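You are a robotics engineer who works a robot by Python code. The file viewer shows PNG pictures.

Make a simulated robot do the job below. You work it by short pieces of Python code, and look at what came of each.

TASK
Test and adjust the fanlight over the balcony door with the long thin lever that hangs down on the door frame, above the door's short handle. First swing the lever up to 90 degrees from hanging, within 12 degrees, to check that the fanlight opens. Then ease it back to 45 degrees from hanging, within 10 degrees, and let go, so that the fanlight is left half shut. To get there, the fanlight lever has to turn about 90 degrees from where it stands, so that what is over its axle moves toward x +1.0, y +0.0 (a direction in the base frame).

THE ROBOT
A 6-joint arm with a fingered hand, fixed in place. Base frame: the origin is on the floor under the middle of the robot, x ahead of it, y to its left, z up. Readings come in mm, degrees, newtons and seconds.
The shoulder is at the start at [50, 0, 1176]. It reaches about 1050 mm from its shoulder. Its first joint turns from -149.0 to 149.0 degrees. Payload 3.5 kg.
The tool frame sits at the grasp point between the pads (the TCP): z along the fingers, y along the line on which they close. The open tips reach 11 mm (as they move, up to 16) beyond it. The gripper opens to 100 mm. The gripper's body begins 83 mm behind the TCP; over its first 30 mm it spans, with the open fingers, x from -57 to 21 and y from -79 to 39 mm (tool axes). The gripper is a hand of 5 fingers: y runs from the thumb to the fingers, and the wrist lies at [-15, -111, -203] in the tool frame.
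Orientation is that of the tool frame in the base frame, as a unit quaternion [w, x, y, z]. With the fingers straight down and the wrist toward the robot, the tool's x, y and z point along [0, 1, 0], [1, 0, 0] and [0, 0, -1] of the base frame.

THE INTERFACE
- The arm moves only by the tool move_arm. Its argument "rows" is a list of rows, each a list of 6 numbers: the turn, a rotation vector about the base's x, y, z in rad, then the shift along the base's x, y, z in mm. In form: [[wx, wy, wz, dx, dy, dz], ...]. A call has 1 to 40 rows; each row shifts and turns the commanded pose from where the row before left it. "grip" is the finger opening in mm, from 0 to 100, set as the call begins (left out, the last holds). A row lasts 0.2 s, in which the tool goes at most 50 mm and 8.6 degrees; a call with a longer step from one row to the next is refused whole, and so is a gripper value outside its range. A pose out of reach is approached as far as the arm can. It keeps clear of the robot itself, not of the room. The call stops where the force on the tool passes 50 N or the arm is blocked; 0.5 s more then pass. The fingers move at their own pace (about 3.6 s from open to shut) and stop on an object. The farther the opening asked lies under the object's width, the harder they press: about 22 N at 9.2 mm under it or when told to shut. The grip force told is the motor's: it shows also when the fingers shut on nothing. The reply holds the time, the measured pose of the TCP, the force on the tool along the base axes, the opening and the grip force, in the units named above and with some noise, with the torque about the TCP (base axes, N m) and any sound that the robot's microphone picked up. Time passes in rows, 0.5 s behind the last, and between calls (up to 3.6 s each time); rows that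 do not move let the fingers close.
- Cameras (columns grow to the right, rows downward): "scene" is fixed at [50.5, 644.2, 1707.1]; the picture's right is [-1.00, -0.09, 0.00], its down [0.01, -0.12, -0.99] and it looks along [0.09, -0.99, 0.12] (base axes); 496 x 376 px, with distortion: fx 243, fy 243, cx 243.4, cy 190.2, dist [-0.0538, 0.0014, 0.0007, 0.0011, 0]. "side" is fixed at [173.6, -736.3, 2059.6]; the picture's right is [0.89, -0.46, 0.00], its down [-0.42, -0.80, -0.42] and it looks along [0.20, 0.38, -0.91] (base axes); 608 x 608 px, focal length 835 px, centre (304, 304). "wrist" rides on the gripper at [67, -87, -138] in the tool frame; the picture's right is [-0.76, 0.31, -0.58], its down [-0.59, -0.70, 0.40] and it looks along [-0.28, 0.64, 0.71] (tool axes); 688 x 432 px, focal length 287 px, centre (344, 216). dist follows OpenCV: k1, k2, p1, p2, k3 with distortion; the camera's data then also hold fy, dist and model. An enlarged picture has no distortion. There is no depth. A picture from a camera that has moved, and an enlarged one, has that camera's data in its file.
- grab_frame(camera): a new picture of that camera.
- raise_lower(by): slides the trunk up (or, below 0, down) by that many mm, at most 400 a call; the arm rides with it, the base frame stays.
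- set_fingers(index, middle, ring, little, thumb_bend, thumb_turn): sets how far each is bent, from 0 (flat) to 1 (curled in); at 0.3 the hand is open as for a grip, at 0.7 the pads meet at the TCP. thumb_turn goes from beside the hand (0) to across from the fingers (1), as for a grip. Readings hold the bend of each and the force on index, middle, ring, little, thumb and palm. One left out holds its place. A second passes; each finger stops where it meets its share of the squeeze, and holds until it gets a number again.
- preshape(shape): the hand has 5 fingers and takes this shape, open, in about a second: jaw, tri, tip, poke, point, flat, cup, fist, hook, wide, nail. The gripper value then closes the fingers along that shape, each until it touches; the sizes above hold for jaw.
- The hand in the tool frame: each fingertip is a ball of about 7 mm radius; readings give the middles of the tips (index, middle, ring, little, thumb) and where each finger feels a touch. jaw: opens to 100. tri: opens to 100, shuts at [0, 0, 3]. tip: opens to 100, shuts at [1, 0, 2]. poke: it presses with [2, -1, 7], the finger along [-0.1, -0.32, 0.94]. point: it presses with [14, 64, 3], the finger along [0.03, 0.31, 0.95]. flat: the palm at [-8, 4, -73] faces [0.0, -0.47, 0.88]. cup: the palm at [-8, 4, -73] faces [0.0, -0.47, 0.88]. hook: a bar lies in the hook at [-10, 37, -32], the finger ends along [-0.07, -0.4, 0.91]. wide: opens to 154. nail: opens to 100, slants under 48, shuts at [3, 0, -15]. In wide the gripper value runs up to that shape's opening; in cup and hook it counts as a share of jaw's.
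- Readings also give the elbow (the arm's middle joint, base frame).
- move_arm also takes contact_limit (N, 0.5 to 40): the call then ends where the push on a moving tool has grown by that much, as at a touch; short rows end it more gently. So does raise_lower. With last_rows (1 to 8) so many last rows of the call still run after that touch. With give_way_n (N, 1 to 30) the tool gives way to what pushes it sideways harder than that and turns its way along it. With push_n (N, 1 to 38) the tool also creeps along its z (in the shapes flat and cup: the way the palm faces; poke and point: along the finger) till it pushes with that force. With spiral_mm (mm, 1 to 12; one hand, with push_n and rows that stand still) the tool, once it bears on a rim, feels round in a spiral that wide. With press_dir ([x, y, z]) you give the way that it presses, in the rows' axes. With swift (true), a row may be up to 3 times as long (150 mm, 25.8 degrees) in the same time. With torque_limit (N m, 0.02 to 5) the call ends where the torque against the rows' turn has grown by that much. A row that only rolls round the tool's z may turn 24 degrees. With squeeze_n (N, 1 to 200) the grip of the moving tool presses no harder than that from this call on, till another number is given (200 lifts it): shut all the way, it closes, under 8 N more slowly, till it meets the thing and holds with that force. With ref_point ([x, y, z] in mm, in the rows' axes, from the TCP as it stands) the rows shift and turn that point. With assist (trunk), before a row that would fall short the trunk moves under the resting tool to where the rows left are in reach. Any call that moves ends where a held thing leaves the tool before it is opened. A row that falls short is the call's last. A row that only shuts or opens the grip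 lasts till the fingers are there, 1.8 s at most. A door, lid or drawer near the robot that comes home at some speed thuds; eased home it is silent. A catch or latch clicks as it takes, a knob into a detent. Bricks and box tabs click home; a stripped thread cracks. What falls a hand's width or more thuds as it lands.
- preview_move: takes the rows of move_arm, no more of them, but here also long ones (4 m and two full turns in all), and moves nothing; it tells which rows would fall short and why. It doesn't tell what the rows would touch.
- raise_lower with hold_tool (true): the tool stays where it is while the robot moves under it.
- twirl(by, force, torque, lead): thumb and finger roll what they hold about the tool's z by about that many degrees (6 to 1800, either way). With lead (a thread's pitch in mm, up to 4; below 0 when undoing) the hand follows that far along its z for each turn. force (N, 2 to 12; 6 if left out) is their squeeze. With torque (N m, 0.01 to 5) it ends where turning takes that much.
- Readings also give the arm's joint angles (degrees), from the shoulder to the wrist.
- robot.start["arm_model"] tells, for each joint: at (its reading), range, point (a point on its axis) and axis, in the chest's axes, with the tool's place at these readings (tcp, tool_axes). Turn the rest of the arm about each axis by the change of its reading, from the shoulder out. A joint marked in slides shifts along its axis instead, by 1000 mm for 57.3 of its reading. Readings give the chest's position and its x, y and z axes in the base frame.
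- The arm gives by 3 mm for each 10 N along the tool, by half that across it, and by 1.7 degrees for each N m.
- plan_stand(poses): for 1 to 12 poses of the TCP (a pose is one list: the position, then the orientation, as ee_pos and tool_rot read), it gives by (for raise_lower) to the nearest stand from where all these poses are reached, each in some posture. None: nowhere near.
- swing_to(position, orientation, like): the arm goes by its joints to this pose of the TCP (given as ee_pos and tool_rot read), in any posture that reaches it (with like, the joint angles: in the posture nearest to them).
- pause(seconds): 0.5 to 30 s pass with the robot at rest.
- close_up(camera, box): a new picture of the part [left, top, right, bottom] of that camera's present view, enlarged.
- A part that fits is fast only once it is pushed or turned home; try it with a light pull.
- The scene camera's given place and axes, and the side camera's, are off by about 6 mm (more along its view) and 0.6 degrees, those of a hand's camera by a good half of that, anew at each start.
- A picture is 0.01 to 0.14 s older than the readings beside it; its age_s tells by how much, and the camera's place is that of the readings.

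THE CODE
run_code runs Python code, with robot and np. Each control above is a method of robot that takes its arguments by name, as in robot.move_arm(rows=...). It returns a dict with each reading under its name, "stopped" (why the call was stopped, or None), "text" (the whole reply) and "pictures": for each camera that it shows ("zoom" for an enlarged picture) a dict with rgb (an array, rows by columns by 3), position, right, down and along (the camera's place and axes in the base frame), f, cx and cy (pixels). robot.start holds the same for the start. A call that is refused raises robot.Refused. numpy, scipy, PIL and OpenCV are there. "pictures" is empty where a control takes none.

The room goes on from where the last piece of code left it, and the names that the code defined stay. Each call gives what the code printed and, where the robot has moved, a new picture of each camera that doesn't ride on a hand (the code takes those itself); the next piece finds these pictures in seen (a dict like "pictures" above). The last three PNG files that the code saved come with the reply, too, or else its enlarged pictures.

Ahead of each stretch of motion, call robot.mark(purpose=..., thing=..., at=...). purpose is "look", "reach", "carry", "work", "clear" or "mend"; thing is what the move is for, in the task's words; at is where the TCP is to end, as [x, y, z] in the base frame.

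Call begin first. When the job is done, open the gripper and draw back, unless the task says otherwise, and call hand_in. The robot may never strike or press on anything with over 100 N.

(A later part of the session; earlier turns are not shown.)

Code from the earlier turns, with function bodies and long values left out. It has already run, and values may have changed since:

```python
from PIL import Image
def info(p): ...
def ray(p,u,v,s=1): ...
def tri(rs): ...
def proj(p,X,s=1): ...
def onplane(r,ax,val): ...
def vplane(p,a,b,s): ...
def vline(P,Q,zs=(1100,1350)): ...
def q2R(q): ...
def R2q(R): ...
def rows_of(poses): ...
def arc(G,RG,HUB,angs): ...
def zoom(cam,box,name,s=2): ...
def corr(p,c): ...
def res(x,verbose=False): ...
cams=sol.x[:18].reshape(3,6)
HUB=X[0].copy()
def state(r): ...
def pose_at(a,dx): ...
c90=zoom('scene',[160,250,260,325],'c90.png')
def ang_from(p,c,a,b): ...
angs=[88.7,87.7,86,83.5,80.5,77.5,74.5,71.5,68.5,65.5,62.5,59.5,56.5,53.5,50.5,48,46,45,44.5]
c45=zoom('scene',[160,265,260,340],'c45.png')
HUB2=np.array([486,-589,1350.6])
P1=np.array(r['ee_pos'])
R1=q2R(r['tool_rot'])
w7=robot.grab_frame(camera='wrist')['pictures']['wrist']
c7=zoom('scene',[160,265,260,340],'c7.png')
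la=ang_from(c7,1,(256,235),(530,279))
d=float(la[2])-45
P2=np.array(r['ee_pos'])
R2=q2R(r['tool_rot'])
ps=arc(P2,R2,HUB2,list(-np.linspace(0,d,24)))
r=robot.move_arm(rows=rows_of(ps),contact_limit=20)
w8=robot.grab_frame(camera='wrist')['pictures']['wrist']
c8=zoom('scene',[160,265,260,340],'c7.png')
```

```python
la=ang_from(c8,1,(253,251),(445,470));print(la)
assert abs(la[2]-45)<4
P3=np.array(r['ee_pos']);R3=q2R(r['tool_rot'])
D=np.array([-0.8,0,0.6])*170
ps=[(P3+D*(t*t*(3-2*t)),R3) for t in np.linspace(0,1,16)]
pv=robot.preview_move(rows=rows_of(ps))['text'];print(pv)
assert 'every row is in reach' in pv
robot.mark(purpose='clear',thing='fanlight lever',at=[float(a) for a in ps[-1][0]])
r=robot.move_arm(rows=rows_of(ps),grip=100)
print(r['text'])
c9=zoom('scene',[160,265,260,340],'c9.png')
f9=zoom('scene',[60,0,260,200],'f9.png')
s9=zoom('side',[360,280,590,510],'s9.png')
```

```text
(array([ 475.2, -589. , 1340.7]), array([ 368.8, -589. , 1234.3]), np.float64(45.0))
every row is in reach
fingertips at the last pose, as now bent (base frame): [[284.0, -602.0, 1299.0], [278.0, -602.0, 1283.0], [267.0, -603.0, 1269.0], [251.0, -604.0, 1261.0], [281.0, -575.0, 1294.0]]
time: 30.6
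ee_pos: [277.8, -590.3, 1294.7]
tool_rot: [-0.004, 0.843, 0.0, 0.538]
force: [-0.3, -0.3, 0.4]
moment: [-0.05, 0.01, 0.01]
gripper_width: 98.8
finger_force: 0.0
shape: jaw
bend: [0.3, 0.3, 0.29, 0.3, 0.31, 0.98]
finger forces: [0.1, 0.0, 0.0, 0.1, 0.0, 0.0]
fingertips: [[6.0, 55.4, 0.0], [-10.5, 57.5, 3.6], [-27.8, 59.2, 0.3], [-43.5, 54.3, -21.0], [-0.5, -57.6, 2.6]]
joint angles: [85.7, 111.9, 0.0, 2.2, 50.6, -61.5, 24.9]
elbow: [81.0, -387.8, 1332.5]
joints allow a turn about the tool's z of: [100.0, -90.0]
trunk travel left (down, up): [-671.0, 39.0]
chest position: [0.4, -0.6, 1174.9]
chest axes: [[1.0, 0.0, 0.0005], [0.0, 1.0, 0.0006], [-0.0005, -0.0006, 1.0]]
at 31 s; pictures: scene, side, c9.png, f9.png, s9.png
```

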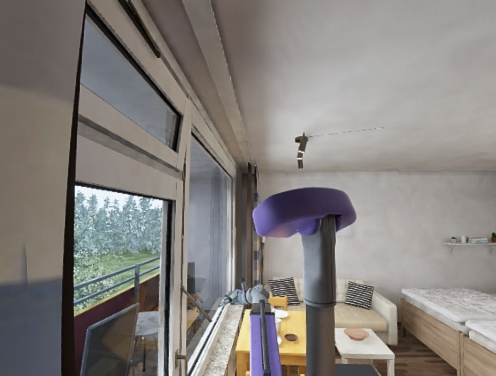

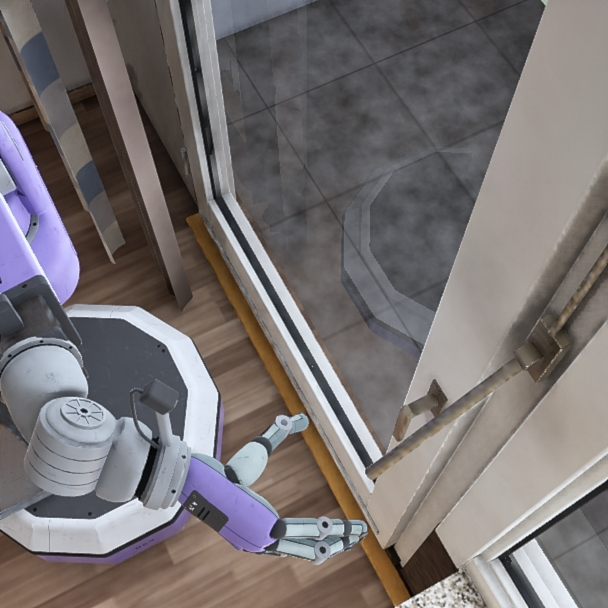

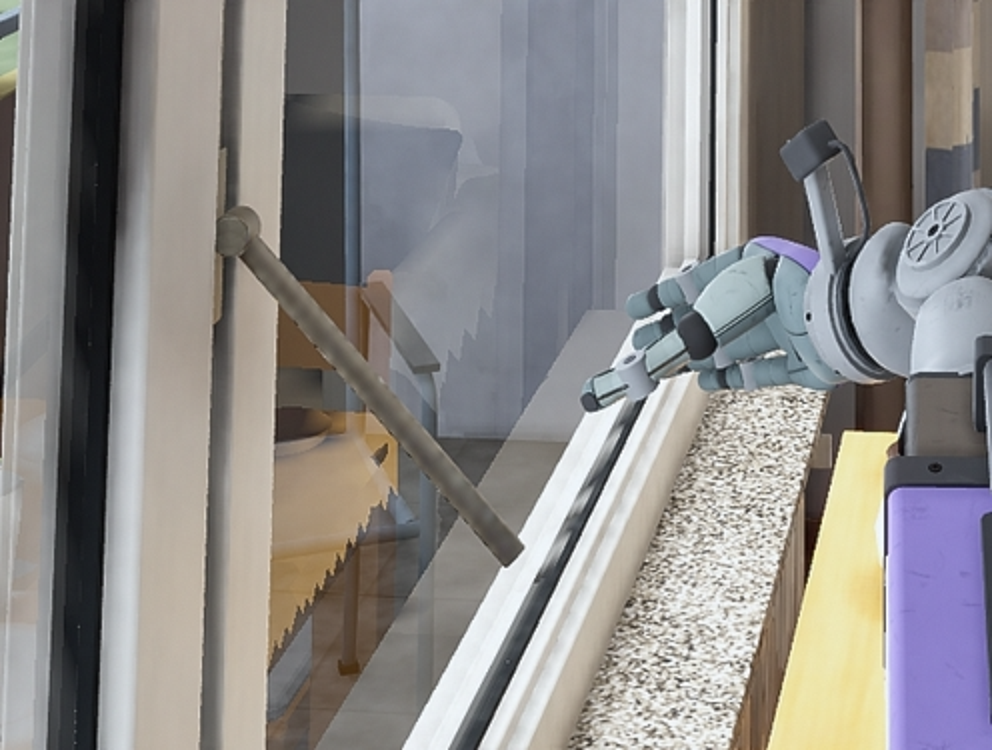

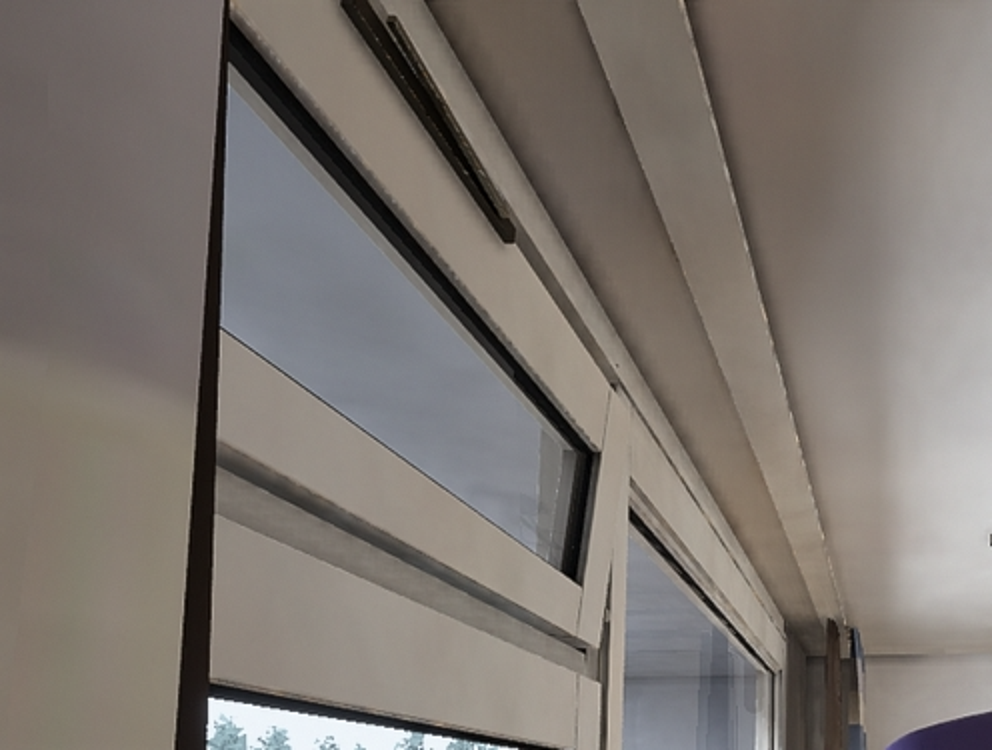

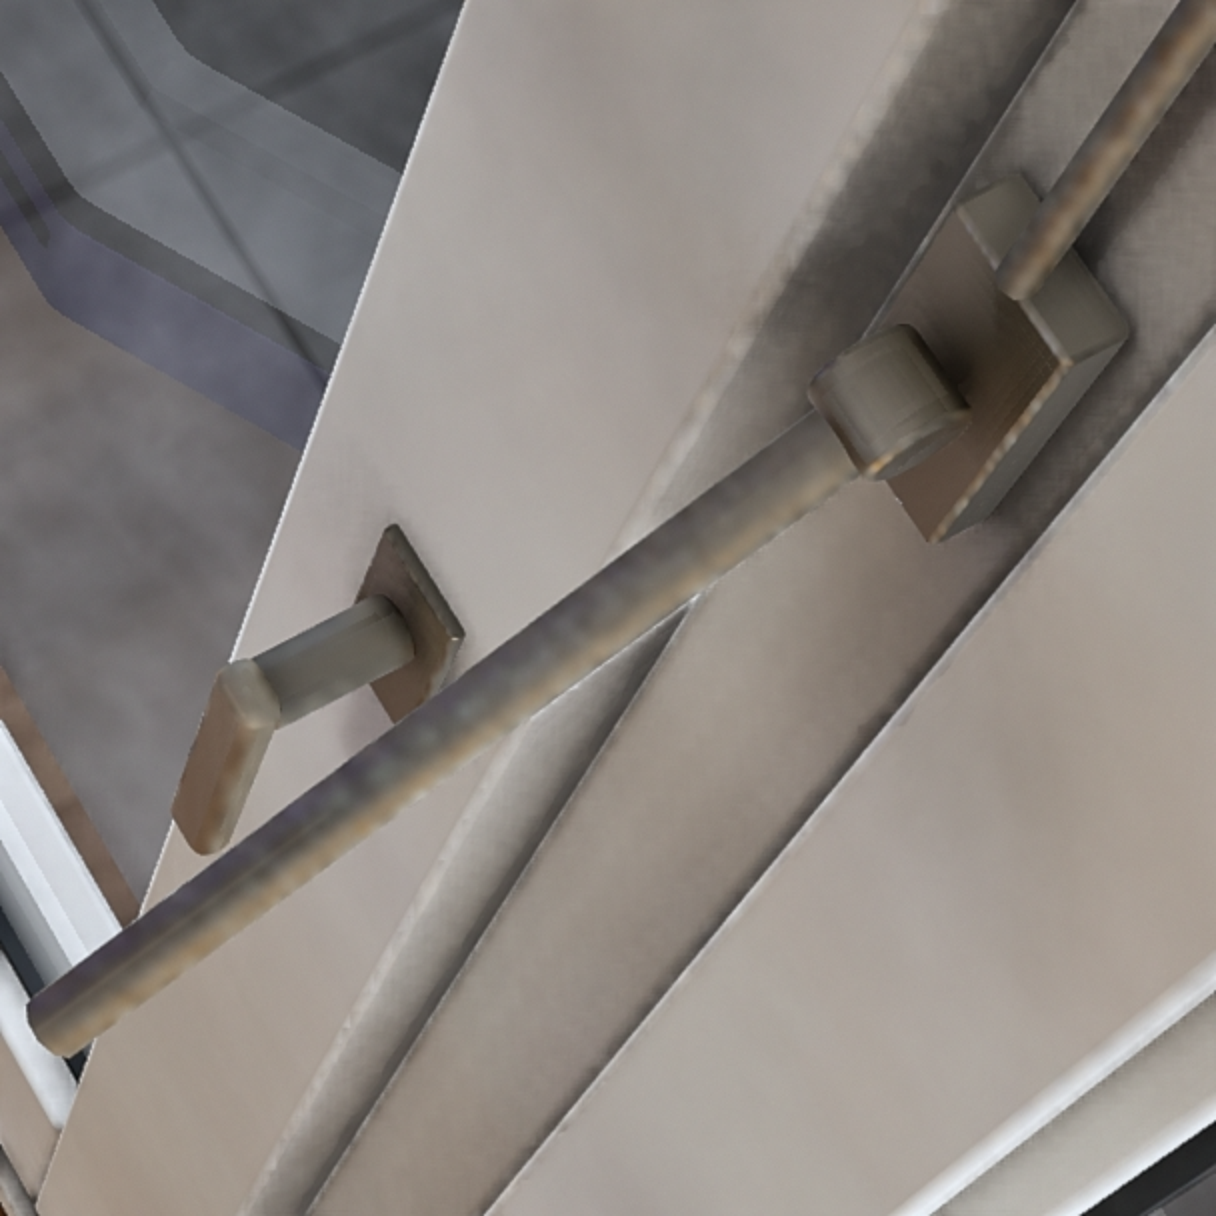

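```python
T,e=tri([ray(corr(c9,cams[1]),514,556,2),ray(corr(s9,cams[0]),56,1024,2)]);d=T-HUB
print(T,e,np.degrees(np.arctan2(-d[0],-d[2])).round(1),np.linalg.norm(d).round(1))
tp=np.array(r['ee_pos'])+q2R(r['tool_rot']).apply(np.array(r['fingertips']))
uu=d/np.linalg.norm(d);print([round(float(np.linalg.norm(np.cross(t-HUB,uu)))) for t in tp])
```

```text
[ 331.7 -589.3 1193.4] [0.2, 0.2] 44.0 219.4
[124, 117, 116, 127, 121]
at 31 s; pictures: none, as the robot has not moved
```

Request:
hand_in()

```text
Handed in.
```

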